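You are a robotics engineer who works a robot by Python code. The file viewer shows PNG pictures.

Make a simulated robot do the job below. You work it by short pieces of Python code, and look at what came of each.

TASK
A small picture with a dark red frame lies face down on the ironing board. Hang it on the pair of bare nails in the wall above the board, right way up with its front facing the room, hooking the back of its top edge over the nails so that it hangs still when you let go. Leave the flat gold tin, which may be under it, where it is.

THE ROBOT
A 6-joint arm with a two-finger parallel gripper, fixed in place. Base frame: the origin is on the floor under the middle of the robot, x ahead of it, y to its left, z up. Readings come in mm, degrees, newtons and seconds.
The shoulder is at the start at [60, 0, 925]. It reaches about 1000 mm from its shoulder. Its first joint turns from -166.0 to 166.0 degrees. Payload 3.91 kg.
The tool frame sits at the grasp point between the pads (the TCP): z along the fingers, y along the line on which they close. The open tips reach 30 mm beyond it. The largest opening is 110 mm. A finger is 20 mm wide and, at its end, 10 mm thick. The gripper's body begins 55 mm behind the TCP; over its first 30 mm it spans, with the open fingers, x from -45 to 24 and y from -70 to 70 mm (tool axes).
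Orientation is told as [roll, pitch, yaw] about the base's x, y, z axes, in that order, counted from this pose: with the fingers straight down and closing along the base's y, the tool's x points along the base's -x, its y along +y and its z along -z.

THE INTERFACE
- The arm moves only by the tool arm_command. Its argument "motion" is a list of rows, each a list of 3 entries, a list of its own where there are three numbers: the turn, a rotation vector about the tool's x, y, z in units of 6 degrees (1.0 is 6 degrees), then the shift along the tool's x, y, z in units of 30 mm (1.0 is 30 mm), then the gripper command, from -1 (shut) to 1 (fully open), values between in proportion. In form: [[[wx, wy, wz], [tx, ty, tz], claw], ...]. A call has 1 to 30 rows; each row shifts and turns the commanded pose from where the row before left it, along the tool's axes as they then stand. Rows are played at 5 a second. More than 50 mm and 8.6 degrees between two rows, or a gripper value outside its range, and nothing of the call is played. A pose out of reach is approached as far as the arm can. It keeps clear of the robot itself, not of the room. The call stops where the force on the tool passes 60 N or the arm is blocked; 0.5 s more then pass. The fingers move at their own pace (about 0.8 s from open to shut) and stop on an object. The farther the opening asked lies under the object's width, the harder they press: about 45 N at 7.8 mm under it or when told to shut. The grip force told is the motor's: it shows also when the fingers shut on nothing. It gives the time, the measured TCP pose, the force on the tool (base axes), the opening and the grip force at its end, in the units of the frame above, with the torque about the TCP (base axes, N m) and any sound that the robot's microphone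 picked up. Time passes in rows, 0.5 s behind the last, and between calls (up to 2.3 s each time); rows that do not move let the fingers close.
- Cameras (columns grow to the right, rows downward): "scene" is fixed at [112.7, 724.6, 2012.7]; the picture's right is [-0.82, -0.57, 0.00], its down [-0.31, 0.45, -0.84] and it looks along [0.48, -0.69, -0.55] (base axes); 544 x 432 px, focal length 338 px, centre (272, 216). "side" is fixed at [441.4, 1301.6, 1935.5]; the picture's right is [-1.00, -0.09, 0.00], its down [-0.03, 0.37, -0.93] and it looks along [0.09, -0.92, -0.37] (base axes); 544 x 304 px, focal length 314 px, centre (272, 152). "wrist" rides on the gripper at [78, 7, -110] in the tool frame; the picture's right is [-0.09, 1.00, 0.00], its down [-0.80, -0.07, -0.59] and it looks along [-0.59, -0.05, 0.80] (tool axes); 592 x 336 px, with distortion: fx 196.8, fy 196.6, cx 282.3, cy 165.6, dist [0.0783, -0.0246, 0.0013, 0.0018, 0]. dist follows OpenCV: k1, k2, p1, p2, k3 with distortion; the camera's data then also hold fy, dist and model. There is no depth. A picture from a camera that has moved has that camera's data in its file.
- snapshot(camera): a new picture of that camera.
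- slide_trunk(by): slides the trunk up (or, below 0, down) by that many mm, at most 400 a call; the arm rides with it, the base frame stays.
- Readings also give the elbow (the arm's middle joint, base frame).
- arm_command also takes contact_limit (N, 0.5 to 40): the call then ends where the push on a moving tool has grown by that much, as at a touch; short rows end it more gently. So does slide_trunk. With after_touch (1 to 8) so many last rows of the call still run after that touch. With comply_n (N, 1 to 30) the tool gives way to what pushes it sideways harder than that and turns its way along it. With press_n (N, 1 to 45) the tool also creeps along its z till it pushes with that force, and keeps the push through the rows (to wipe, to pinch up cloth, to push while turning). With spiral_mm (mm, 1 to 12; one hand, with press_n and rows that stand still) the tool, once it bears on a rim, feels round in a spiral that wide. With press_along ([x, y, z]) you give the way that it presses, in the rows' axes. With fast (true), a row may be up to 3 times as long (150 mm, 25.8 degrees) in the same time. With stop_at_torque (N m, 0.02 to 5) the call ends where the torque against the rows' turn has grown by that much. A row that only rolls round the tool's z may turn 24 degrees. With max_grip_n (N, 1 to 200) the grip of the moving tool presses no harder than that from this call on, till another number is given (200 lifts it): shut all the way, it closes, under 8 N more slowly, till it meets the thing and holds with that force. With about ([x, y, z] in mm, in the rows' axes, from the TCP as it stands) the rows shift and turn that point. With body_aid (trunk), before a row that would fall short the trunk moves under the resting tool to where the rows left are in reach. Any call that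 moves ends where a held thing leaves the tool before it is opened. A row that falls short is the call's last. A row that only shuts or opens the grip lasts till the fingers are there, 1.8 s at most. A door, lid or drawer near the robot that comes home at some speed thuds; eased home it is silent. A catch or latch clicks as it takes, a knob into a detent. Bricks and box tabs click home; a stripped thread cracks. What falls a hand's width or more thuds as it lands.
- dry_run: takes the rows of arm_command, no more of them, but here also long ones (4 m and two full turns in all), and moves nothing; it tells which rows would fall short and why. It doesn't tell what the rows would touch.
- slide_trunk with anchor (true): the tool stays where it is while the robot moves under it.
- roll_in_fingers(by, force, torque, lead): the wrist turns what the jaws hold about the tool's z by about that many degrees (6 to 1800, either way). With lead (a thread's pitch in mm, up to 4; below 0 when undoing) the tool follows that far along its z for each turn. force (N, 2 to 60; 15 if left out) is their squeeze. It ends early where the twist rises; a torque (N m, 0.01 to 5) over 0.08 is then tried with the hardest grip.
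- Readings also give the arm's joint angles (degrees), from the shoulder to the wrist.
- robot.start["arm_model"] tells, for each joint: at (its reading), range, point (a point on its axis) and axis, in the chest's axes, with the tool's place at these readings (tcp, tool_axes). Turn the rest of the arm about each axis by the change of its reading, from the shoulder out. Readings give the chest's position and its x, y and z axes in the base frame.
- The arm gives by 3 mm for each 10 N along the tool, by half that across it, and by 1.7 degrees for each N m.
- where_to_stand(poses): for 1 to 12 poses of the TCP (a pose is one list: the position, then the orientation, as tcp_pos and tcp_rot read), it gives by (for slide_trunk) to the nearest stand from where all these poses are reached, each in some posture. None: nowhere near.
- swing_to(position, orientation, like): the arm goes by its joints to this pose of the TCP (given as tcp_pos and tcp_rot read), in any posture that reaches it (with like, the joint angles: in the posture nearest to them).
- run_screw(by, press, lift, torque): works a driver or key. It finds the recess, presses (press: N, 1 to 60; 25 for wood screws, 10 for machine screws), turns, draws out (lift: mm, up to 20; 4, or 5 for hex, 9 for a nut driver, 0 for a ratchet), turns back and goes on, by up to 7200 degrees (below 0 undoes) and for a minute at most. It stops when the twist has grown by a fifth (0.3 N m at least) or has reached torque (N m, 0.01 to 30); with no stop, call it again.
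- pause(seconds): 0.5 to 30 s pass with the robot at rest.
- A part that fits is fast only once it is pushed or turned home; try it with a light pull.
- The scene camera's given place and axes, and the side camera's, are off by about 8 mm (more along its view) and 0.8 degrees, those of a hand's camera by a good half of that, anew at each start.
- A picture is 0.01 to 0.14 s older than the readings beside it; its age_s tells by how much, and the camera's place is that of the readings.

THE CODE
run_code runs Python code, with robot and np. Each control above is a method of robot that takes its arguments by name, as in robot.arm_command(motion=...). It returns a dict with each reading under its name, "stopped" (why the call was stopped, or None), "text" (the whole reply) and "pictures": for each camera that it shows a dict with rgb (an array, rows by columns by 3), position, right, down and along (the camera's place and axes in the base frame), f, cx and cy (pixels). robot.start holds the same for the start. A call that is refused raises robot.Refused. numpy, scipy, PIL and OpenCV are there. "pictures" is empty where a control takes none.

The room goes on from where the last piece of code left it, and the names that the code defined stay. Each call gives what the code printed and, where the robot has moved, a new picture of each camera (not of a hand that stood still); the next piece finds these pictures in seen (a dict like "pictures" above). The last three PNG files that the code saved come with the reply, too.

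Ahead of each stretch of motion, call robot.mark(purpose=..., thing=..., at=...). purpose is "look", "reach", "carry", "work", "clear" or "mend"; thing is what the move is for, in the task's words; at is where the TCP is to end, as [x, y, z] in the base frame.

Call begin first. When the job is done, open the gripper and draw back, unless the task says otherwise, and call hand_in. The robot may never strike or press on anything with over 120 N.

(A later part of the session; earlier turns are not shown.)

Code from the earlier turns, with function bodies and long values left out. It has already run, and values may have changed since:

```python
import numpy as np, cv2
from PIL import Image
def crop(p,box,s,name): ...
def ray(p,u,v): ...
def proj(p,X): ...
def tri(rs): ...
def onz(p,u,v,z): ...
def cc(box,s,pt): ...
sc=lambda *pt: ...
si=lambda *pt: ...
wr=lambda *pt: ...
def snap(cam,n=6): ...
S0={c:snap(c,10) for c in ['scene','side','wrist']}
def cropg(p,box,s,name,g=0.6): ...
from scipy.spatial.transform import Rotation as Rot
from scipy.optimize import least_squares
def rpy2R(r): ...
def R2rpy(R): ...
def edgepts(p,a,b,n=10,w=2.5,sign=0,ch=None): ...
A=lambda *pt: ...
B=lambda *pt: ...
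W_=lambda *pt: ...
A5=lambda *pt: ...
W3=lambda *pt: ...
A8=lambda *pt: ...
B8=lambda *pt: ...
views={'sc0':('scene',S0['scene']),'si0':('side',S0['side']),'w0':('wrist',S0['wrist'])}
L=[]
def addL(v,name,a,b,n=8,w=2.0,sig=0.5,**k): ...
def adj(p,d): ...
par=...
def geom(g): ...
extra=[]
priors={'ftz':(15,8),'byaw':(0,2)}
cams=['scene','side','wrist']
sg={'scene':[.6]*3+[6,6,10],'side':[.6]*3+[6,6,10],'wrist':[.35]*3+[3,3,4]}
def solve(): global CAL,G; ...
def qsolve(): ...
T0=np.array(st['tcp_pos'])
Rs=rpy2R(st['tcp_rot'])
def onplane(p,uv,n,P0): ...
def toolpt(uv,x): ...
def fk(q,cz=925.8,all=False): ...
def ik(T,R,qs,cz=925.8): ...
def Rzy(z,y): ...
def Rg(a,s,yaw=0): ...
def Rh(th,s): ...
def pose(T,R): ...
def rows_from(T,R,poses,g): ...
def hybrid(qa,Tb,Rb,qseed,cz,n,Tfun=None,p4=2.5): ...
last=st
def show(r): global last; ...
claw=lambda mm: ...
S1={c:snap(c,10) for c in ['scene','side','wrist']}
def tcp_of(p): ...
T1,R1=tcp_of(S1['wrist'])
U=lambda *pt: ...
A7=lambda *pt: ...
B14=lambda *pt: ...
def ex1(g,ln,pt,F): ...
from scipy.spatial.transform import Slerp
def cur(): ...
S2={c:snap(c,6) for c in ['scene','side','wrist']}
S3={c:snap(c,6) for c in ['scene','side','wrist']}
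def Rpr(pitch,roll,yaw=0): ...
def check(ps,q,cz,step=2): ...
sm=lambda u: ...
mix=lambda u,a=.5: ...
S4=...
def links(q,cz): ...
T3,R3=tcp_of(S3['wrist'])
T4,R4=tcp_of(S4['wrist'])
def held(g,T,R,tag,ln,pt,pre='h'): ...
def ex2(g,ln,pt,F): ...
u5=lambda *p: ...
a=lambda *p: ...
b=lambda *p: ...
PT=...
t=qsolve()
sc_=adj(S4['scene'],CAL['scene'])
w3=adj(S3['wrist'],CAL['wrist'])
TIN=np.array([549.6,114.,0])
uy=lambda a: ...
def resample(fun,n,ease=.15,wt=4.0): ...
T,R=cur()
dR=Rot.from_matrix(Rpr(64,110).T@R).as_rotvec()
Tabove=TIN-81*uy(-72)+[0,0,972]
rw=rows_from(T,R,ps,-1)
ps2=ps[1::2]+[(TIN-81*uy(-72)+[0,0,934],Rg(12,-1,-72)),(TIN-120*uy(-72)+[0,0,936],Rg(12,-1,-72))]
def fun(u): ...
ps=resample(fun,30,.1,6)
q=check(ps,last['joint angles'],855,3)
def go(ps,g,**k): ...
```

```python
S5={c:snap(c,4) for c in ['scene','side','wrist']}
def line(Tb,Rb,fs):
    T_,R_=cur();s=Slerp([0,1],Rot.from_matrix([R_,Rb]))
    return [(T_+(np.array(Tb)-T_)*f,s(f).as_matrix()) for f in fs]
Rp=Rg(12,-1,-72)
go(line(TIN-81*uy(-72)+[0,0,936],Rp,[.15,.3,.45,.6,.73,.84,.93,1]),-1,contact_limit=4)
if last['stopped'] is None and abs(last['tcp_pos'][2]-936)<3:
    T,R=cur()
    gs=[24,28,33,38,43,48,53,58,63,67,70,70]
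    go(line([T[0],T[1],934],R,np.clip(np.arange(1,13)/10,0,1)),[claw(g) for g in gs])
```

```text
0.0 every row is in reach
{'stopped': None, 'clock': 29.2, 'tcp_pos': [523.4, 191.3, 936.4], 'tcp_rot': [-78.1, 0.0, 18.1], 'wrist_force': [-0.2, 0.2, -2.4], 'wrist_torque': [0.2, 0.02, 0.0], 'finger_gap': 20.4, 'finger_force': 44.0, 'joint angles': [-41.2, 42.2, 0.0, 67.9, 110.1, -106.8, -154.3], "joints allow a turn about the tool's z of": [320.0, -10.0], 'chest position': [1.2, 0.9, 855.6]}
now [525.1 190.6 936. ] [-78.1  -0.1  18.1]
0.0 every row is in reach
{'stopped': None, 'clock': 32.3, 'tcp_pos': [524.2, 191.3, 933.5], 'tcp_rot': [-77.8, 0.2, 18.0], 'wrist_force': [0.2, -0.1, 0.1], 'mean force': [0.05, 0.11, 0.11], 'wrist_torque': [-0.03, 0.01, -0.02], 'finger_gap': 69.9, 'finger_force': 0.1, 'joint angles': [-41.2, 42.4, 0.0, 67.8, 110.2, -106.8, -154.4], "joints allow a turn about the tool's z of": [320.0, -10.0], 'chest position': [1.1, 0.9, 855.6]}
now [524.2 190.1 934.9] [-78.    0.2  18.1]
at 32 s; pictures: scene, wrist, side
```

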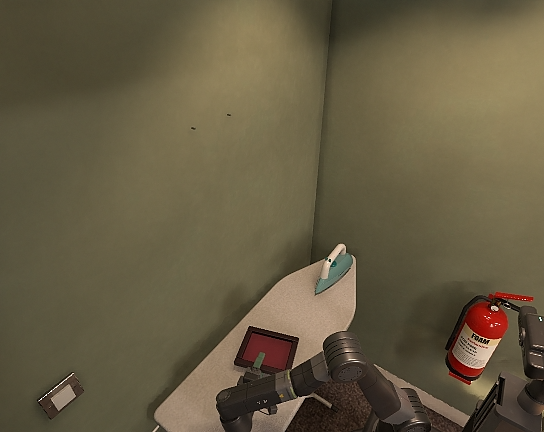

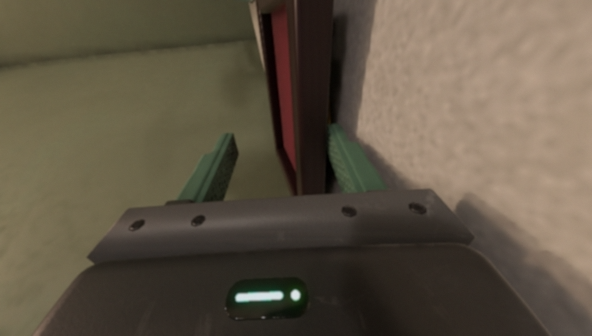

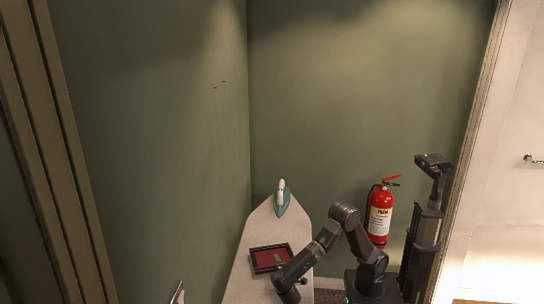

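```python
S6={c:snap(c,4) for c in ['scene','side','wrist']}
Tb=TIN-118*uy(-72)+[0,0,935]
robot.mark(purpose='clear',thing='picture',at=(Tb+[0,0,200]).tolist())
ok=go(line(Tb,Rp,[.15,.4,.7,1]),claw(70))
S7={c:snap(c,4) for c in ['scene','side','wrist']}
if ok and last['stopped'] is None and np.linalg.norm(cur()[0]-Tb)<4:
    show(robot.slide_trunk(by=200))
S8={c:snap(c,8) for c in ['scene','side','wrist']}
cropg(S8['scene'],(220,310,320,400),10,'a.png',0.55)
cropg(S7['wrist'],(200,0,420,210),5,'b.png',0.45)
cropg(S8['side'],(235,225,315,295),12,'c.png',0.55)
```

```text
0.1 every row is in reach
{'stopped': None, 'clock': 33.7, 'tcp_pos': [513.8, 226.9, 931.9], 'tcp_rot': [-77.8, -0.2, 17.5], 'wrist_force': [-0.8, -0.3, -0.2], 'wrist_torque': [0.03, 0.0, 0.03], 'finger_gap': 69.9, 'finger_force': 0.1, 'joint angles': [-44.4, 44.5, 0.0, 64.0, 111.4, -110.5, -154.3], "joints allow a turn about the tool's z of": [320.0, -10.0], 'chest position': [1.1, 1.0, 855.6]}
now [514.6 227.6 933.3] [-77.9  -0.2  17.6]
{'stopped': None, 'clock': 36.7, 'tcp_pos': [512.9, 227.9, 1131.5], 'tcp_rot': [-77.8, -0.2, 17.5], 'wrist_force': [0.0, -0.1, -0.3], 'wrist_torque': [0.01, 0.01, 0.02], 'finger_gap': 69.9, 'finger_force': 0.0, 'joint angles': [-44.4, 44.6, 0.0, 64.1, 111.4, -110.5, -154.1], 'chest position': [0.4, 0.8, 1054.4]}
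at 37 s; pictures: scene, wrist, side, a.png, b.png, c.png
```

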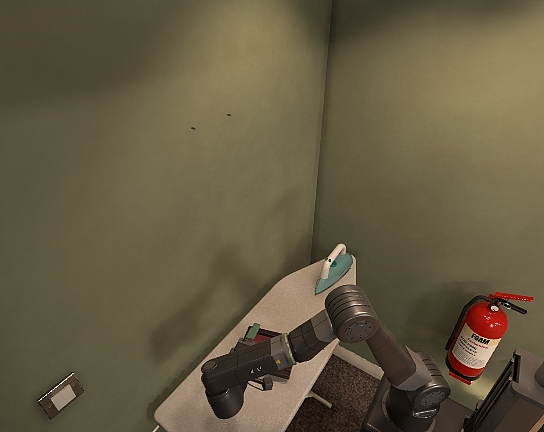

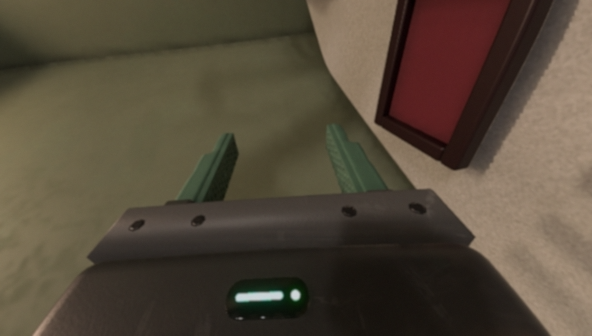

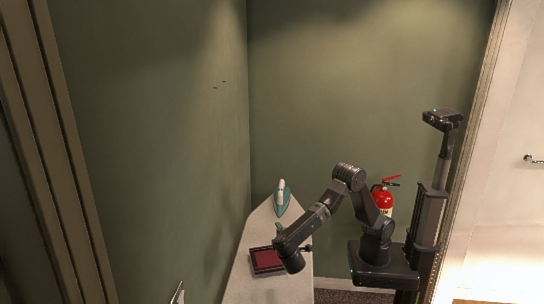

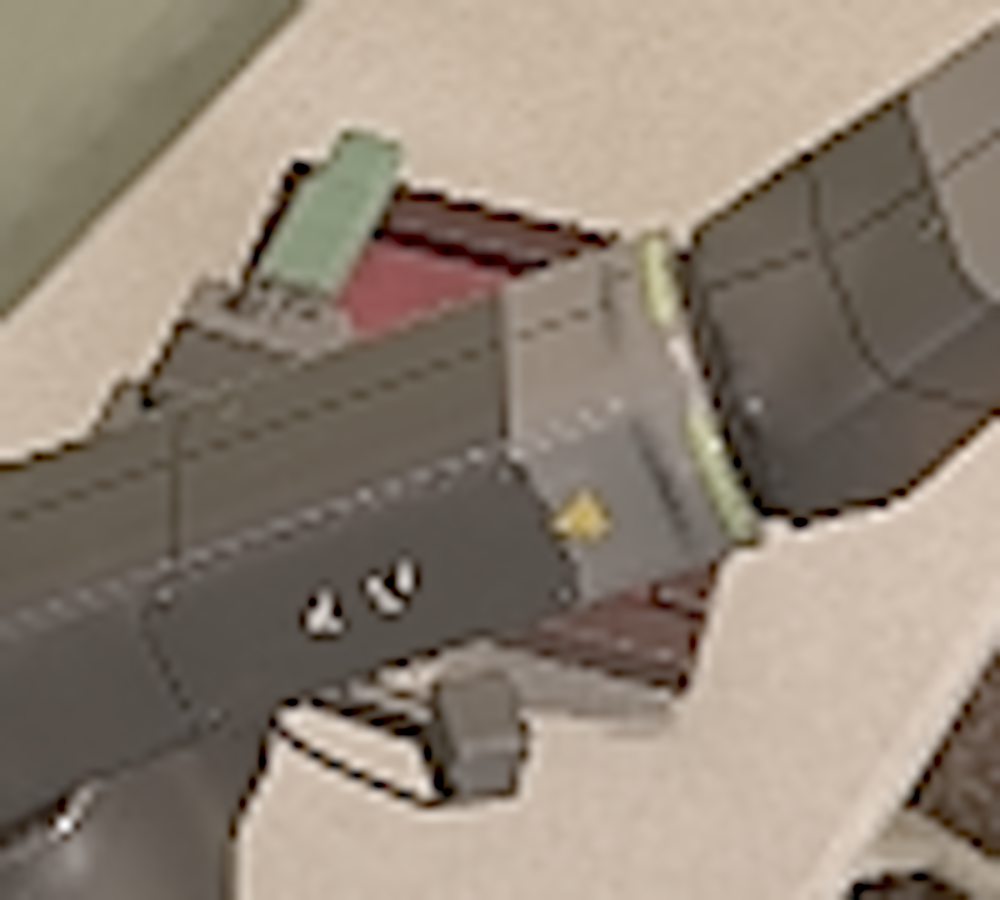

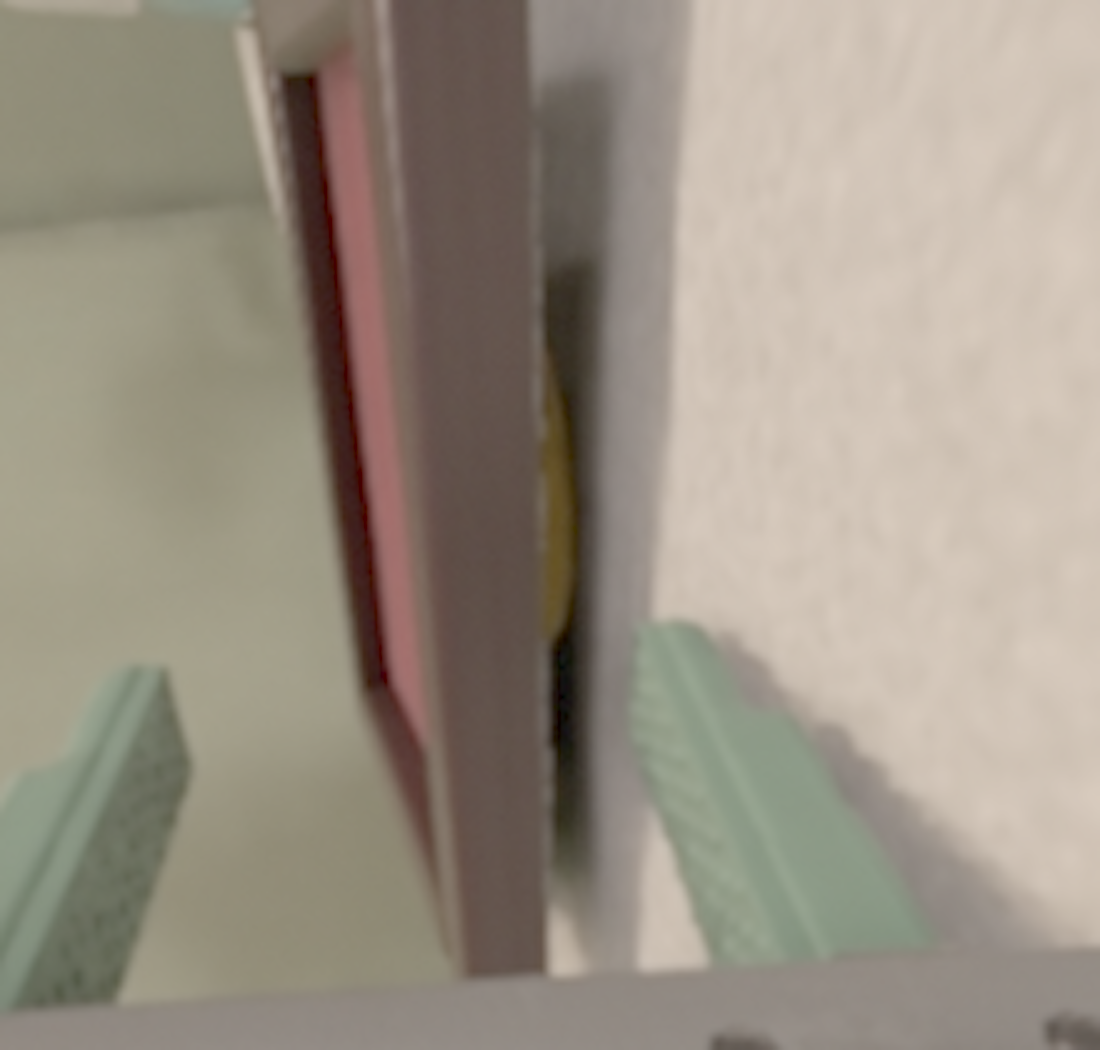

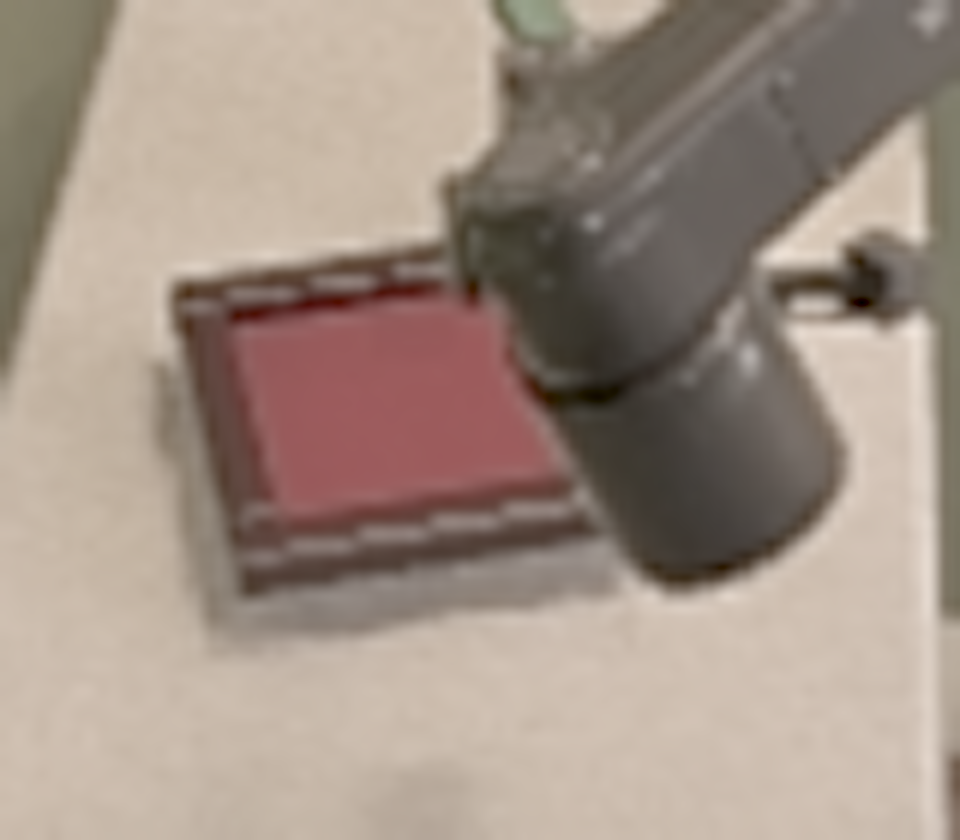

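```python
views.update(sc7=('scene',S7['scene']),si7=('side',S7['side']),w7=('wrist',S7['wrist']),w8=('wrist',S8['wrist']),si8=('side',S8['side']))
par.update(gx=550.5,gy=110,gyaw=-72)
def ex3(g,ln,pt,F0):
    c,s=np.cos(np.radians(g['gyaw'])),np.sin(np.radians(g['gyaw']))
    F=lambda a,b,t:np.array([g['gx']+c*a*g['FH']/2-s*b*g['FW']/2,g['gy']+s*a*g['FH']/2+c*b*g['FW']/2,g['fz']-t*g['FT']])
    for t,tn in((0,'top'),(1,'bot')):
        ln['g_far_'+tn]=(F(1,-1,t),F(1,1,t));ln['g_near_'+tn]=(F(-1,-1,t),F(-1,1,t))
        ln['g_right_'+tn]=(F(-1,-1,t),F(1,-1,t));ln['g_left_'+tn]=(F(-1,1,t),F(1,1,t))
extra.append(ex3)
def autoL(v,name,f0=.1,f1=.9,n=6,w=2.5,sig=.5):
    c,p=views[v];a,b=geom(par)[0][name];pa=adj(p,CAL[c]);out=[]
    for f in np.linspace(f0,f1,n):
        q=proj(pa,[a+(b-a)*f,a+(b-a)*(f+.02)])
        out.append(edgepts(p,q[0],q[1],1,w)[0])
    L.append((v,name,np.array(out),sig))
nL=len(L)
autoL('sc7','g_far_top');autoL('sc7','g_left_top');autoL('sc7','g_right_bot',.4,.9)
autoL('si7','g_far_top');autoL('si8','g_left_top');autoL('si8','g_near_bot',.35,.9)
autoL('w8','g_far_top',.5,.95,w=3);autoL('w8','g_left_top',w=3);autoL('w8','g_near_bot',.5,.95,w=3)
autoL('w7','g_near_bot',.15,.35,n=3);autoL('w7','g_far_top',.45,.95)
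t=qsolve();print('\n'.join(l for l in t.splitlines() if ' g_' in l))
cz=1054.4;YW=G['gyaw']+180;PC=np.array([G['gx'],G['gy'],0])
Tb=PC-122*uy(YW)+[0,0,962];qa=np.array(last['joint angles'])
qb,e=ik(Tb,Rg(13,1,YW),[14,65,0,56,60,108,-45],cz);print(qb,e)
for f in np.linspace(0,1,11):
    q=qa+(qb-qa)*f;T_,R_,pts=fk(q,cz,True)
    print(round(f,1),T_,R_[:,2].round(2).tolist(),pts[5])
```

```text
{'scene': [-0.55, 0.16, 0.2, 13.13, 3.32, 1.37], 'side': [-0.23, -0.16, -0.21, 3.09, 0.67, 11.76], 'wrist': [-0.05, 0.25, 0.24, 0.37, -0.05, 5.23]}
{'fx': '551.0±0.8', 'fy': '114.6±0.5', 'fz': '917.2±0.4', 'fyaw': '0.2±0.3', 'FW': '199.9±0.7', 'FH': '162.5±0.7', 'FT': '18.4±0.3', 'bz': '882.6±1.1', 'bn': '359.9±0.8', 'bf': '735.8±1.7', 'byaw': '0.0±0.2', 'cy': '-648.9±9.6', 'wx': '778.9±2.7', 'n1': '121.8±3.4', 'n2': '-21.0±4.0', 'nz': '1708.1±2.3', 'nl': '15.9±1.4', 'ix': '551.0±3.3', 'iy': '-257.1±4.4', 'ftx': '406.6±3.6', 'fty': '-304.2±4.9', 'ftz': '15.8±7.7', 'nup': '0.0±1.2', 'RW': '21.0±0.7', 'RD': '10.5±0.6', 'hx': '2.1±0.8', 'hz': '10.5±1.0', 'hry': '-0.7±0.3', 'hrx': '-0.5±0.5', 'hrz': '0.5±0.3', 'tx': '549.7±2.3', 'ty': '114.5±4.3', 'tz': '901.2±5.6', 'gx': '550.4±0.8', 'gy': '107.2±0.9', 'gyaw': '-71.5±0.6'}
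sc7 g_far_top [0.4 0.4 0.5 0.4 0.3 0.3]
sc7 g_left_top [-0.  -0.1 -0.1 -0.1 -0.2 -0.1]
sc7 g_right_bot [ 0.1  0.  -0.   0.  -0.  -0.2]
si7 g_far_top [0.1 0.1 0.1 0.1 0.  0. ]
si8 g_left_top [-0.5 -0.4 -0.4 -0.3 -0.5 -0.6]
si8 g_near_bot [0.4 0.5 0.4 0.4 0.4 0.6]
w8 g_far_top [0.6 0.6 0.4 0.4 0.3 0.3]
w8 g_left_top [0.3 0.4 0.2 0.2 0.1 0.2]
w8 g_near_bot [-2.5 -1.9 -2.   0.7 -2.2  0.9]
w7 g_near_bot [ 0.8 -0.6 -0.9]
w7 g_far_top [-1.2 -1.1 -0.8 -1.  -1.  -0.9]
[ 15.6  64.9   0.   55.6  59.8 110.8 -40.2] 5.2806951574654586e-11
0.0 [ 511.9  227.1 1132.4] [0.3, -0.93, -0.21] [ 451.4  418.1 1175.7]
0.1 [ 612.9  211.9 1102.2] [0.54, -0.79, -0.27] [ 501.5  374.7 1158.1]
0.2 [ 699.4  204.1 1077.3] [0.75, -0.59, -0.31] [ 546.6  325.1 1140.6]
0.3 [ 765.9  201.  1054. ] [0.88, -0.34, -0.34] [ 585.7  269.9 1123.3]
0.4 [ 808.1  198.9 1029.7] [0.93, -0.05, -0.37] [ 618.2  210.  1106.2]
0.5 [ 824.   193.2 1004. ] [0.88, 0.23, -0.42] [ 643.6  146.1 1089.3]
0.6 [813.6 179.5 978.6] [0.74, 0.49, -0.46] [ 661.4   79.3 1072.7]
0.7 [779.2 154.  957.4] [0.53, 0.7, -0.48] [ 671.3   10.5 1056.2]
0.8 [725.7 114.6 945.1] [0.26, 0.85, -0.46] [ 673.1  -59.3 1040. ]
0.9 [659.7  60.3 946. ] [-0.03, 0.92, -0.38] [ 666.8 -129.1 1024. ]
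1.0 [589.1  -8.5 962. ] [-0.31, 0.92, -0.22] [ 652.4 -197.9 1008.1]
at 37 s; pictures: none, as the robot has not moved
```

```python
def bez(P_,f):
    P_=[np.array(p,float) for p in P_]
    while len(P_)>1:P_=[a+(b-a)*f for a,b in zip(P_,P_[1:])]
    return P_[0]
def wristpath(qa,Tf,Wf,cz,N=81):
    q=np.array(qa,float);qs=[]
    for f in np.linspace(0,1,N):
        q=q.copy();q[4:]=Wf(f);Tt=Tf(f)
        def r(x):
            q2=q.copy();q2[[0,1,3]]=x;return fk(q2,cz)[0]-Tt
        q[[0,1,3]]=least_squares(r,q[[0,1,3]]).x;qs.append(q)
    qs=np.array(qs);qf=lambda u:np.array([np.interp(u,np.linspace(0,1,N),qs[:,j]) for j in range(7)])
    return qf
HAND=np.array([[x,y,z] for x in(-10,10) for y,z in((45,30),(-45,30),(50,0),(-50,0))]+[[x,y,z] for x in(-45,24) for y in(-55,55) for z in(-55,-100)]+[[100,y,-110] for y in(-15,30)])
qb,e=ik(Tb,Rg(13,1,YW),qb,cz);Ta=fk(qa,cz)[0]
qf=wristpath(qa,lambda f:bez([Ta,[560,150,1100],[600,10,1075],Tb],f),lambda f:qa[4:]+(qb[4:]-qa[4:])*f,cz)
for f in np.linspace(0,1,16):
    q=qf(f);T_,R_,pts=fk(q,cz,True);c=T_+HAND@R_.T;lk=links(q,cz)
    print(round(f,2),T_,q,'low',c[c[:,2].argmin()],'xmax %.0f'%max(c[:,0].max(),max(a[0]+r for a,r in lk)),pts[5])
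ps=resample(lambda u:fk(qf(u),cz),30,.08,6)
rw=rows_from(*cur(),ps,0);print(max(np.linalg.norm(r[0])*6 for r in rw),robot.dry_run(motion=rw)['text'])
sc_=adj(S1['scene'],CAL['scene']);si_=adj(S0['side'],CAL['side']);w_=adj(S0['wrist'],CAL['wrist'])
print('iron handle foot',tri([ray(sc_,*A7(345,305)),ray(si_,*B(562,315)),ray(w_,*W3(450,490))]),'buttons',tri([ray(sc_,*A7(385,178)),ray(si_,*B(575,195)),ray(w_,*W3(332,551))]))
```

```text
0.0 [ 511.9  227.1 1132.4] [ -44.4   44.6    0.    64.1  111.4 -110.5 -154.1] low [ 508.7  205.3 1082. ] xmax 542 [ 451.4  418.1 1175.7]
0.07 [ 521.5  210.9 1126. ] [ -44.5   39.1    0.    73.9  108.   -95.7 -146.5] low [ 527.8  193.7 1074.1] xmax 546 [ 416.5  379.8 1175.8]
0.13 [ 530.7  193.3 1119.6] [ -42.9   33.7    0.    82.6  104.5  -81.  -138.9] low [ 543.6  184.6 1066.8] xmax 558 [ 392.7  332.6 1179.3]
0.2 [ 539.5  174.8 1113.1] [ -39.5   28.7    0.    89.7  101.1  -66.2 -131.3] low [ 555.7  176.5 1060.5] xmax 570 [ 379.4  281.4 1184.1]
0.27 [ 547.9  155.5 1106.2] [ -34.6   24.6    0.    95.1   97.6  -51.5 -123.7] low [ 564.9  168.3 1055.5] xmax 581 [ 375.1  229.3 1188.1]
0.33 [ 555.8  135.9 1098.9] [ -28.4   21.7    0.    98.9   94.2  -36.7 -116.1] low [ 571.6  159.2 1051.7] xmax 592 [ 377.2  178.3 1190.3]
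0.4 [ 563.   116.2 1091. ] [ -21.3   20.1    0.   101.2   90.7  -22.  -108.5] low [ 576.2  149.  1048.8] xmax 602 [ 384.2  128.7 1190.4]
0.47 [ 569.6   96.8 1082.2] [ -13.8   19.9    0.   101.9   87.3   -7.2 -100.9] low [ 579.4  137.6 1046.6] xmax 611 [ 395.1   80.3 1188.3]
0.53 [ 575.5   78.1 1072.4] [ -6.3  21.2   0.  101.2  83.9   7.5 -93.3] low [ 581.1  125.2 1044.7] xmax 619 [ 409.4   32.7 1183.7]
0.6 [ 580.5   60.2 1061.5] [  0.7  23.9   0.   99.1  80.4  22.3 -85.7] low [ 612.9   28.6 1030.3] xmax 624 [ 427.6  -14.6 1175.8]
0.67 [ 584.7   43.7 1049.2] [  6.9  28.2   0.   95.5  77.   37.1 -78.1] low [ 614.7   20.6 1009.3] xmax 628 [ 450.4  -61.2 1163.1]
0.73 [ 587.8   28.8 1035.4] [ 11.9  33.8   0.   90.4  73.5  51.8 -70.5] low [613.4  15.7 988.5] xmax 628 [ 478.5 -106.1 1144.4]
0.8 [ 589.9   15.7 1020. ] [ 15.4  40.6   0.   83.8  70.1  66.6 -62.9] low [608.5  13.3 968.3] xmax 627 [ 512.9 -146.6 1118.8]
0.87 [ 590.9    5.  1002.7] [ 17.1  48.3   0.   75.6  66.7  81.3 -55.4] low [600.1  12.1 949. ] xmax 646 [ 554.2 -178.4 1086.6]
0.93 [590.6  -3.2 983.5] [ 17.2  56.5   0.   66.   63.2  96.1 -47.8] low [588.2  10.3 930.2] xmax 692 [ 601.6 -197.  1049.3]
1.0 [589.1  -8.5 962. ] [ 15.6  64.9   0.   55.6  59.8 110.8 -40.2] low [573.5   6.5 911.4] xmax 741 [ 652.4 -197.9 1008.1]
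7.20637277656548 every row is in reach
iron handle foot (array([ 544.7, -315.6,  943.3]), [4.0, 2.6, 2.0]) buttons (array([ 540.3, -353.5, 1023. ]), [0.7, 1.7, 1.7])
at 37 s; pictures: scene, wrist, side
```

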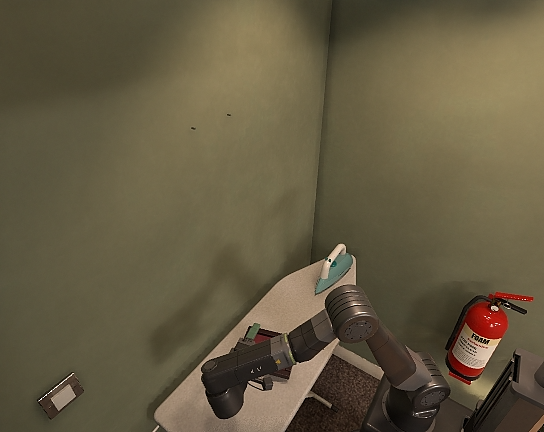

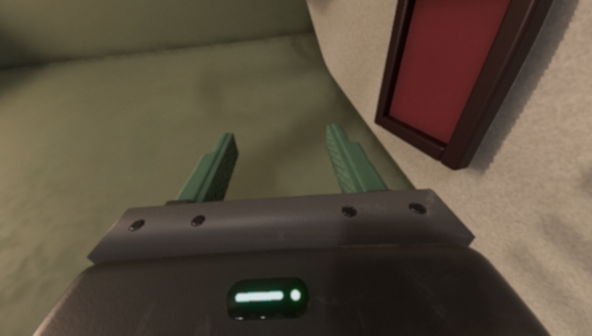

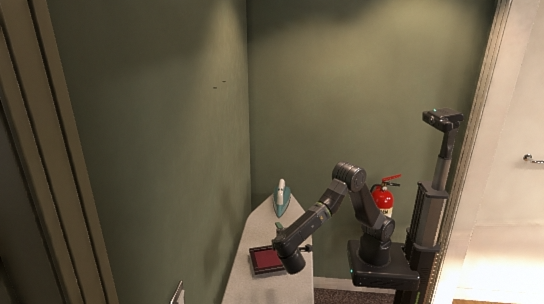

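```python
robot.mark(purpose='reach',thing='picture',at=(PC-81*uy(YW)+[0,0,934]).tolist())
go(ps,claw(70))
S9={c:snap(c,6) for c in ['scene','side','wrist']}
def overlay(v_c,p,box,s,names,fn,g=.5,pts=()):
    a=cropg(p,box,s,None,g).copy();pa=adj(p,CAL[v_c]);ln,pt=geom(par)
    for n_ in names:
        x,y=ln[n_];q=proj(pa,[x+(y-x)*f for f in np.linspace(0,1,25)])
        for k in q:
            if np.abs(k).max()<3000: cv2.circle(a,(int((k[0]-box[0]+.5)*s),int((k[1]-box[1]+.5)*s)),2,(0,255,255),-1)
    for n_ in pts:
        k=proj(pa,np.array(pt[n_] if isinstance(n_,str) else n_,float))[0];cv2.circle(a,(int((k[0]-box[0]+.5)*s),int((k[1]-box[1]+.5)*s)),3,(255,0,0),-1)
    Image.fromarray(a).save(fn)
gn=['g_far_top','g_far_bot','g_near_top','g_left_top','g_right_top']
overlay('wrist',S9['wrist'],(170,0,390,210),6,gn,'a.png')
overlay('scene',S9['scene'],(220,290,320,400),10,gn,'b.png')
```

```text
7.2 every row is in reach
{'stopped': None, 'clock': 43.9, 'tcp_pos': [589.6, -6.9, 962.0], 'tcp_rot': [77.0, -0.2, 18.3], 'wrist_force': [0.3, 0.2, -0.2], 'wrist_torque': [-0.02, -0.01, -0.04], 'finger_gap': 69.9, 'finger_force': 0.0, 'joint angles': [15.4, 64.6, 0.0, 56.3, 59.9, 110.4, -40.6], "joints allow a turn about the tool's z of": [210.0, -130.0], 'chest position': [1.6, -1.1, 1056.6]}
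now [589.7  -5.8 959.9] [77.  -0.2 18.2]
at 44 s; pictures: scene, wrist, side, a.png, b.png
```

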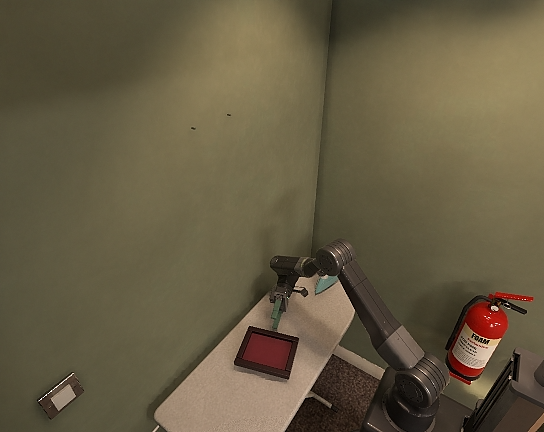

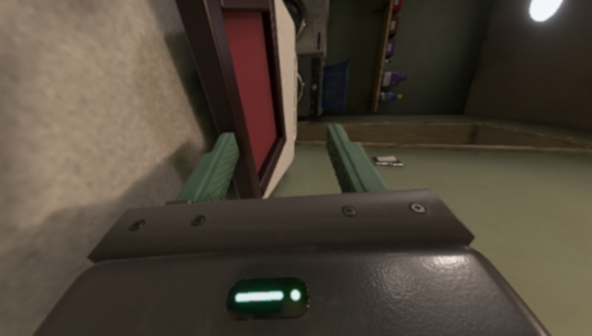

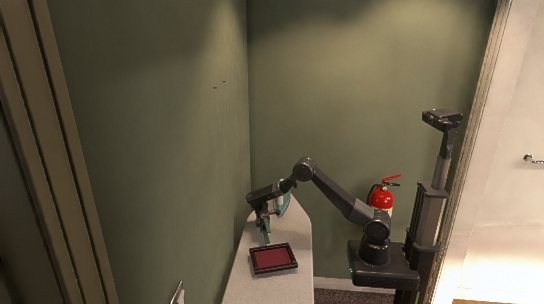

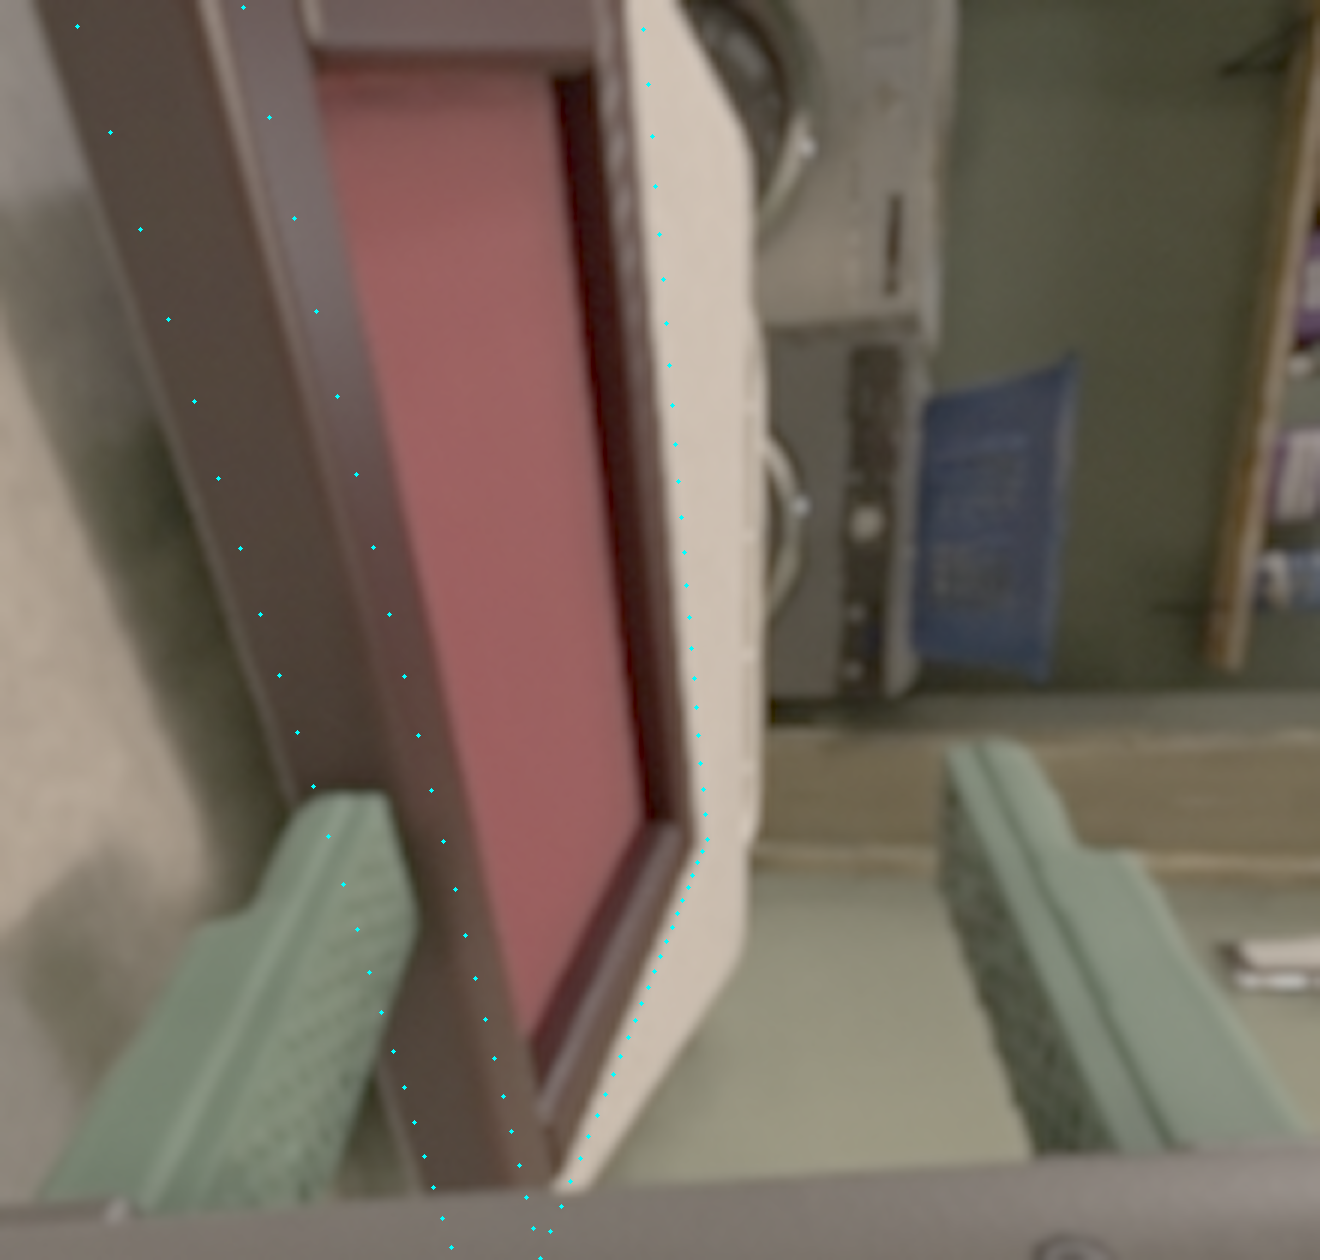

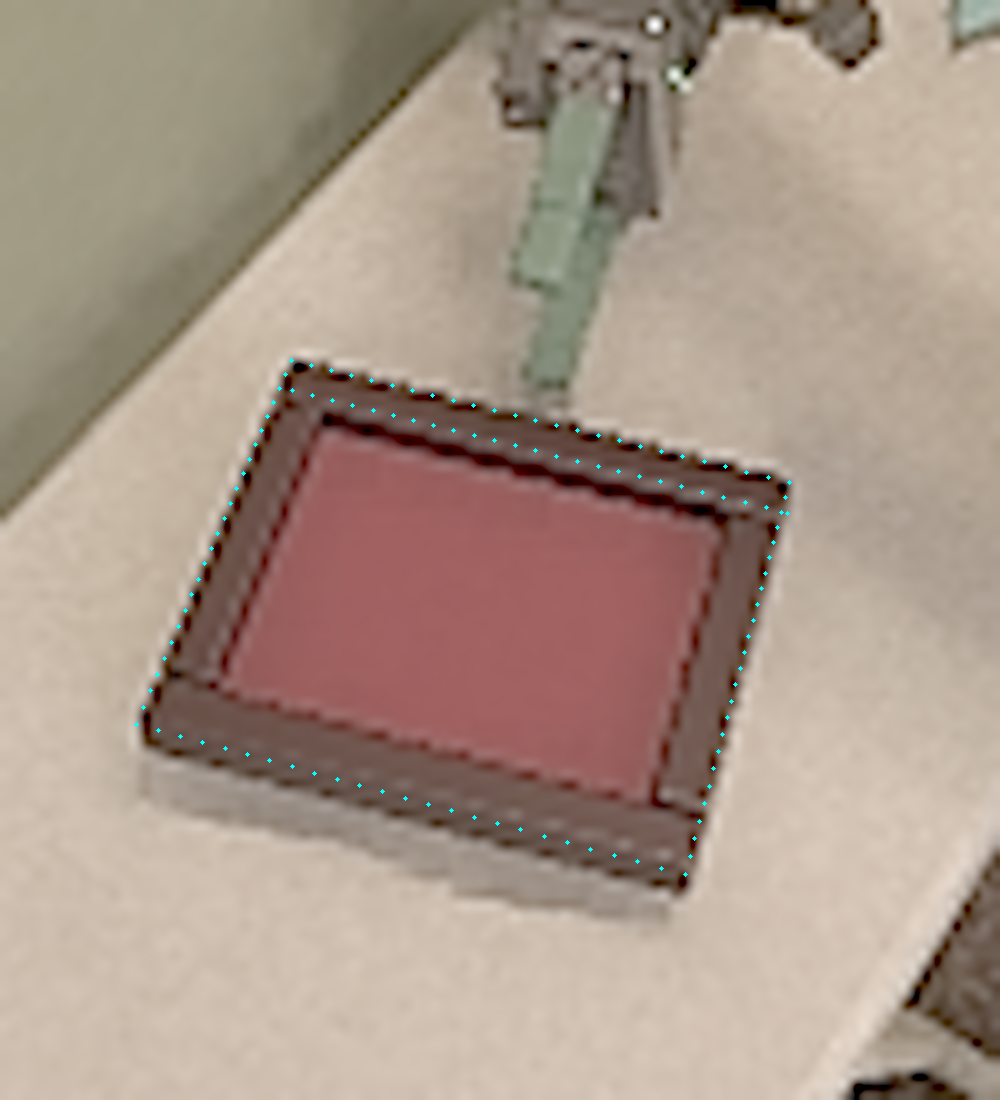

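```python
# per-pose reading noise in the fit
POSE={'w0':(T0,Rs),'w1':(T1,R1),'w3':(T3,R3),'w4':(T4,R4),'w7':tcp_of(S7['wrist']),'w8':tcp_of(S8['wrist']),'w9':tcp_of(S9['wrist']),'w2':tcp_of(S2['wrist'])}
views.update(w9=('wrist',S9['wrist']),sc9=('scene',S9['scene']),si9=('side',S9['side']),w2=('wrist',S2['wrist']))
L[:]=[l for l in L if not(l[0]=='w8' and l[1]=='g_near_bot') and not (l[0]=='w7' and l[1]=='g_near_bot')]
u6=lambda *p:cc((170,0),6,p)
addL('w9','g_far_bot',u6(40,15),u6(90,165),n=3);L.append(('w9','g_far_bot',np.array([u6(190,470),u6(285,755),u6(410,1160)]),.7))
addL('w9','g_near_top',u6(628,30),u6(692,800));addL('w9','g_left_top',u6(688,880),u6(565,1170))
addL('w7','g_near_bot',u5(528,20),u5(530,70),n=2);addL('w7','g_near_bot',u5(548,880),u5(548,960),n=2)
addL('w2','f_far_top',u5(285,30),u5(385,730));addL('w2','f_left_top',u5(395,790),u5(455,950),n=4);addL('w2','f_near_bot',u5(636,830),u5(628,950),n=3)
L.append(('w2','f_near_bot',np.array([u5(686,30),u5(668,320)]),.8))
for v in('sc9','si9'):
    autoL(v,'g_near_bot');autoL(v,'g_left_top')
autoL('sc9','g_right_bot');autoL('si9','g_right_top')
def ex4(g,ln,pt,F):
    T_,R_=POSE['w9'];pt['t9u']=T_+R_@[0,39.5,30];pt['t9l']=T_+R_@[0,-39.5,30]
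extra.append(ex4);a=lambda *p:cc((220,290),10,p)
PT+=[('sc9','t9u',a(536,280),.6),('sc9','t9l',a(545,386),.6)]
def solve(verbose=()):
    global CAL,G,DP
    ks=list(par);wv=[v for v in views if views[v][0]=='wrist']
    pre=[]
    for v,n,ps,sig in L:
        p=views[v][1];M=np.stack([p['right'],p['down'],p['along']],1);pre.append(np.array([np.linalg.solve(M,ray(p,*q)[1]) for q in ps]))
    own=lambda n:n[:3] in('tip',) or n[:2] in('t1','t9') or n[0] in 'hk'
    def res(x,vb=()):
        cal={c:x[6*i:6*i+6] for i,c in enumerate(cams)};g=dict(zip(ks,x[18:]));dp=x[18+len(ks):].reshape(-1,6)
        ln,pt=geom(g);V0={v:adj(p,cal[c]) for v,(c,p) in views.items()};V=dict(V0);r=[]
        for v,d in zip(wv,dp):V[v]=adj(V0[v],d);r.append(d/np.array([.15]*3+[.9]*3))
        for (v,n,ps,sig),dc in zip(L,pre):
            p=(V0 if own(n) else V)[v];a,b=ln[n];nn=np.cross(a-p['position'],b-p['position']);nn/=np.linalg.norm(nn)
            e=dc@np.array([p['right']@nn,p['down']@nn,p['along']@nn])*p['f'];r.append(e/sig/np.sqrt(max(1,len(ps)/3)))
            if v in vb:print(v,n,e)
        for v,n,q,sig in PT:
            e=proj((V0 if own(n) else V)[v],np.array(pt[n],float))[0]-q;r.append(e/sig)
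            if v in vb:print(v,n,e)
        for c in cams:r.append(cal[c]/sg[c])
        r.append([(g[k]-m)/s for k,(m,s) in priors.items()])
        return np.concatenate(r)
    o=least_squares(res,np.r_[np.concatenate([CAL[c] for c in cams]),[par[k] for k in ks],np.zeros(6*len(wv))],loss='soft_l1',x_scale='jac',max_nfev=10)
    res(o.x,verbose);sd=np.sqrt(np.diag(np.linalg.pinv(o.jac.T@o.jac)))
    CAL={c:o.x[6*i:6*i+6] for i,c in enumerate(cams)};G=dict(zip(ks,o.x[18:]));DP=dict(zip(wv,o.x[18+len(ks):].reshape(-1,6)))
    print({v:np.round(d,1).tolist() for v,d in DP.items()})
    print({c:np.round(v,2).tolist() for c,v in CAL.items()});print({k:f'{G[k]:.1f}±{s:.1f}' for k,s in zip(ks,sd[18:])})
    par.update(G)
solve(('w9','sc9','w2','w7'))
print(fk(last['joint angles'],last['chest position'][2])[0])
```

```text
w7 g_far_top [-0.4 -0.3 -0.  -0.2 -0.2 -0.1]
w9 g_far_bot [0.1 0.1 0.1]
w9 g_far_bot [-0.4 -0.7 -0.2]
w9 g_near_top [0.1 0.  0.1 0.1 0.  0.2 0.2 0.1]
w9 g_left_top [ 0.2 -0.   0.1 -0.   0.2  0.   0.1  0.2]
w7 g_near_bot [ 0.  -0.1]
w7 g_near_bot [0.6 0.1]
w2 f_far_top [ 0.4 -1.1  0.6  0.3  0.2  0.4  0.1  0.2]
w2 f_left_top [0.4 0.5 0.4 0.5]
w2 f_near_bot [-0.4  0.5  0.5]
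w2 f_near_bot [ 0.4 -0. ]
sc9 g_near_bot [-0.1 -0.1 -0.1 -0.1 -0.1 -0.2]
sc9 g_left_top [ 0.1 -0.   0.  -0.  -0.   0. ]
sc9 g_right_bot [0.2 0.1 0.1 0.1 0.1 0.1]
sc9 t9u [-0.5  1.2]
sc9 t9l [-0.2  0.2]
{'w0': [0.1, -0.0, 0.0, 0.1, -0.1, -0.1], 'w1': [0.1, 0.1, 0.0, 0.6, -0.9, -0.6], 'w3': [-0.0, 0.0, 0.0, 0.0, 0.0, -0.0], 'w4': [-0.0, 0.0, -0.0, -0.0, 0.0, 0.0], 'w7': [-0.0, -0.0, -0.1, 0.0, 0.1, -0.2], 'w8': [0.0, 0.0, 0.0, 0.2, -0.1, -0.1], 'w9': [-0.1, 0.1, 0.0, 0.8, 0.4, -0.2], 'w2': [-0.2, -0.0, 0.1, 0.5, 7.0, -0.4]}
{'scene': [-0.52, 0.23, 0.19, 11.92, 4.57, 3.94], 'side': [-0.21, -0.11, -0.23, 1.82, 1.68, 15.82], 'wrist': [-0.08, 0.09, 0.23, 0.79, -0.13, 5.35]}
{'fx': '550.6±0.9', 'fy': '113.2±0.9', 'fz': '916.5±0.7', 'fyaw': '0.0±0.3', 'FW': '199.9±0.7', 'FH': '161.6±0.7', 'FT': '18.1±0.3', 'bz': '882.1±1.5', 'bn': '359.7±0.9', 'bf': '735.3±1.8', 'byaw': '-0.0±0.2', 'cy': '-648.0±9.5', 'wx': '778.5±2.7', 'n1': '121.5±3.4', 'n2': '-21.0±4.0', 'nz': '1706.5±2.4', 'nl': '15.8±1.4', 'ix': '550.7±3.3', 'iy': '-258.2±4.5', 'ftx': '405.4±3.6', 'fty': '-306.8±5.0', 'ftz': '15.6±7.7', 'nup': '0.1±1.2', 'RW': '21.0±0.8', 'RD': '10.5±0.5', 'hx': '2.4±0.8', 'hz': '10.2±1.0', 'hry': '-0.7±0.3', 'hrx': '-0.1±0.5', 'hrz': '0.6±0.3', 'tx': '549.3±2.3', 'ty': '114.0±4.2', 'tz': '901.9±5.6', 'gx': '551.8±0.8', 'gy': '103.8±0.8', 'gyaw': '-71.3±0.4'}
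[587.2  -5.7 964.2]
at 44 s; pictures: none, as the robot has not moved
```

```python
L[:]=[l for l in L if l[0]!='w2'];del views['w2']
solve()
YW=G['gyaw']+180;PC=np.array([G['gx'],G['gy'],0])
T,R=cur();print(T)
d0=(PC-T)[:2]@uy(YW)[:2];lat=T-(PC-d0*uy(YW));lat[2]=0;print(d0,lat)
sl=Slerp([0,1],Rot.from_matrix([R,Rg(12,1,YW)]))
way=[(d0-1,953),(d0-2,945),(d0-4,938.5),(d0-7,934),(d0-12,932.7),(96,932.7),(89,932.7),(84,932.7),(81,932.7)]
ps=[(PC-d*uy(YW)+[0,0,z]+lat*max(0,1-(i+1)/4),sl(min(1,(i+1)/4)).as_matrix()) for i,(d,z) in enumerate(way)]
robot.mark(purpose='reach',thing='picture',at=ps[-1][0].tolist())
go(ps,claw(70),contact_limit=5)
S10={c:snap(c,4) for c in ['scene','side','wrist']}
overlay('wrist',S10['wrist'],(170,0,390,210),5,gn,'a.png')
overlay('scene',S10['scene'],(220,290,320,400),9,gn,'b.png')
```

```text
{'w0': [0.1, -0.0, 0.0, 0.1, -0.1, -0.2], 'w1': [0.1, 0.1, 0.0, 0.9, -0.3, -0.9], 'w3': [0.0, -0.0, -0.0, 0.0, -0.0, 0.0], 'w4': [-0.0, -0.0, 0.0, 0.0, 0.0, 0.0], 'w7': [-0.0, -0.1, -0.1, 0.1, 0.2, -0.3], 'w8': [-0.0, 0.0, 0.0, 0.2, 0.0, -0.1], 'w9': [-0.0, 0.1, 0.1, 0.9, 0.3, -0.2]}
{'scene': [-0.55, 0.21, 0.15, 12.39, 4.36, 4.43], 'side': [-0.22, -0.14, -0.28, 2.65, 1.79, 16.34], 'wrist': [-0.01, 0.14, 0.18, 0.65, -0.02, 5.54]}
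{'fx': '549.9±0.9', 'fy': '113.6±0.8', 'fz': '916.5±0.7', 'fyaw': '0.1±0.3', 'FW': '199.8±0.7', 'FH': '161.5±0.7', 'FT': '18.1±0.3', 'bz': '881.9±1.6', 'bn': '359.4±0.9', 'bf': '734.8±1.8', 'byaw': '0.0±0.2', 'cy': '-647.9±9.5', 'wx': '778.5±2.7', 'n1': '121.7±3.4', 'n2': '-20.7±4.0', 'nz': '1706.1±2.4', 'nl': '15.8±1.4', 'ix': '550.5±3.3', 'iy': '-257.9±4.5', 'ftx': '404.7±3.7', 'fty': '-306.3±5.0', 'ftz': '15.8±7.7', 'nup': '0.1±1.2', 'RW': '21.1±0.8', 'RD': '10.5±0.5', 'hx': '2.3±0.8', 'hz': '9.9±0.9', 'hry': '-0.7±0.3', 'hrx': '-0.2±0.5', 'hrz': '0.6±0.3', 'tx': '548.8±2.3', 'ty': '114.2±4.2', 'tz': '902.0±5.6', 'gx': '551.3±0.8', 'gy': '103.8±0.9', 'gyaw': '-71.2±0.4'}
[589.7  -5.8 959.9]
116.12569594095679 [0.9 0.3 0. ]
0.3 every row is in reach
{'stopped': None, 'clock': 46.6, 'tcp_pos': [576.7, 25.1, 934.4], 'tcp_rot': [78.2, 0.3, 18.9], 'wrist_force': [0.1, 0.1, -0.4], 'wrist_torque': [0.0, -0.03, -0.06], 'finger_gap': 70.0, 'finger_force': 0.0, 'joint angles': [12.7, 66.1, 0.0, 59.8, 60.7, 107.2, -43.6], "joints allow a turn about the tool's z of": [210.0, -120.0], 'chest position': [1.6, -1.0, 1056.6]}
now [576.1  26.2 932.9] [78.2  0.2 18.8]
at 47 s; pictures: scene, wrist, side, a.png, b.png
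```

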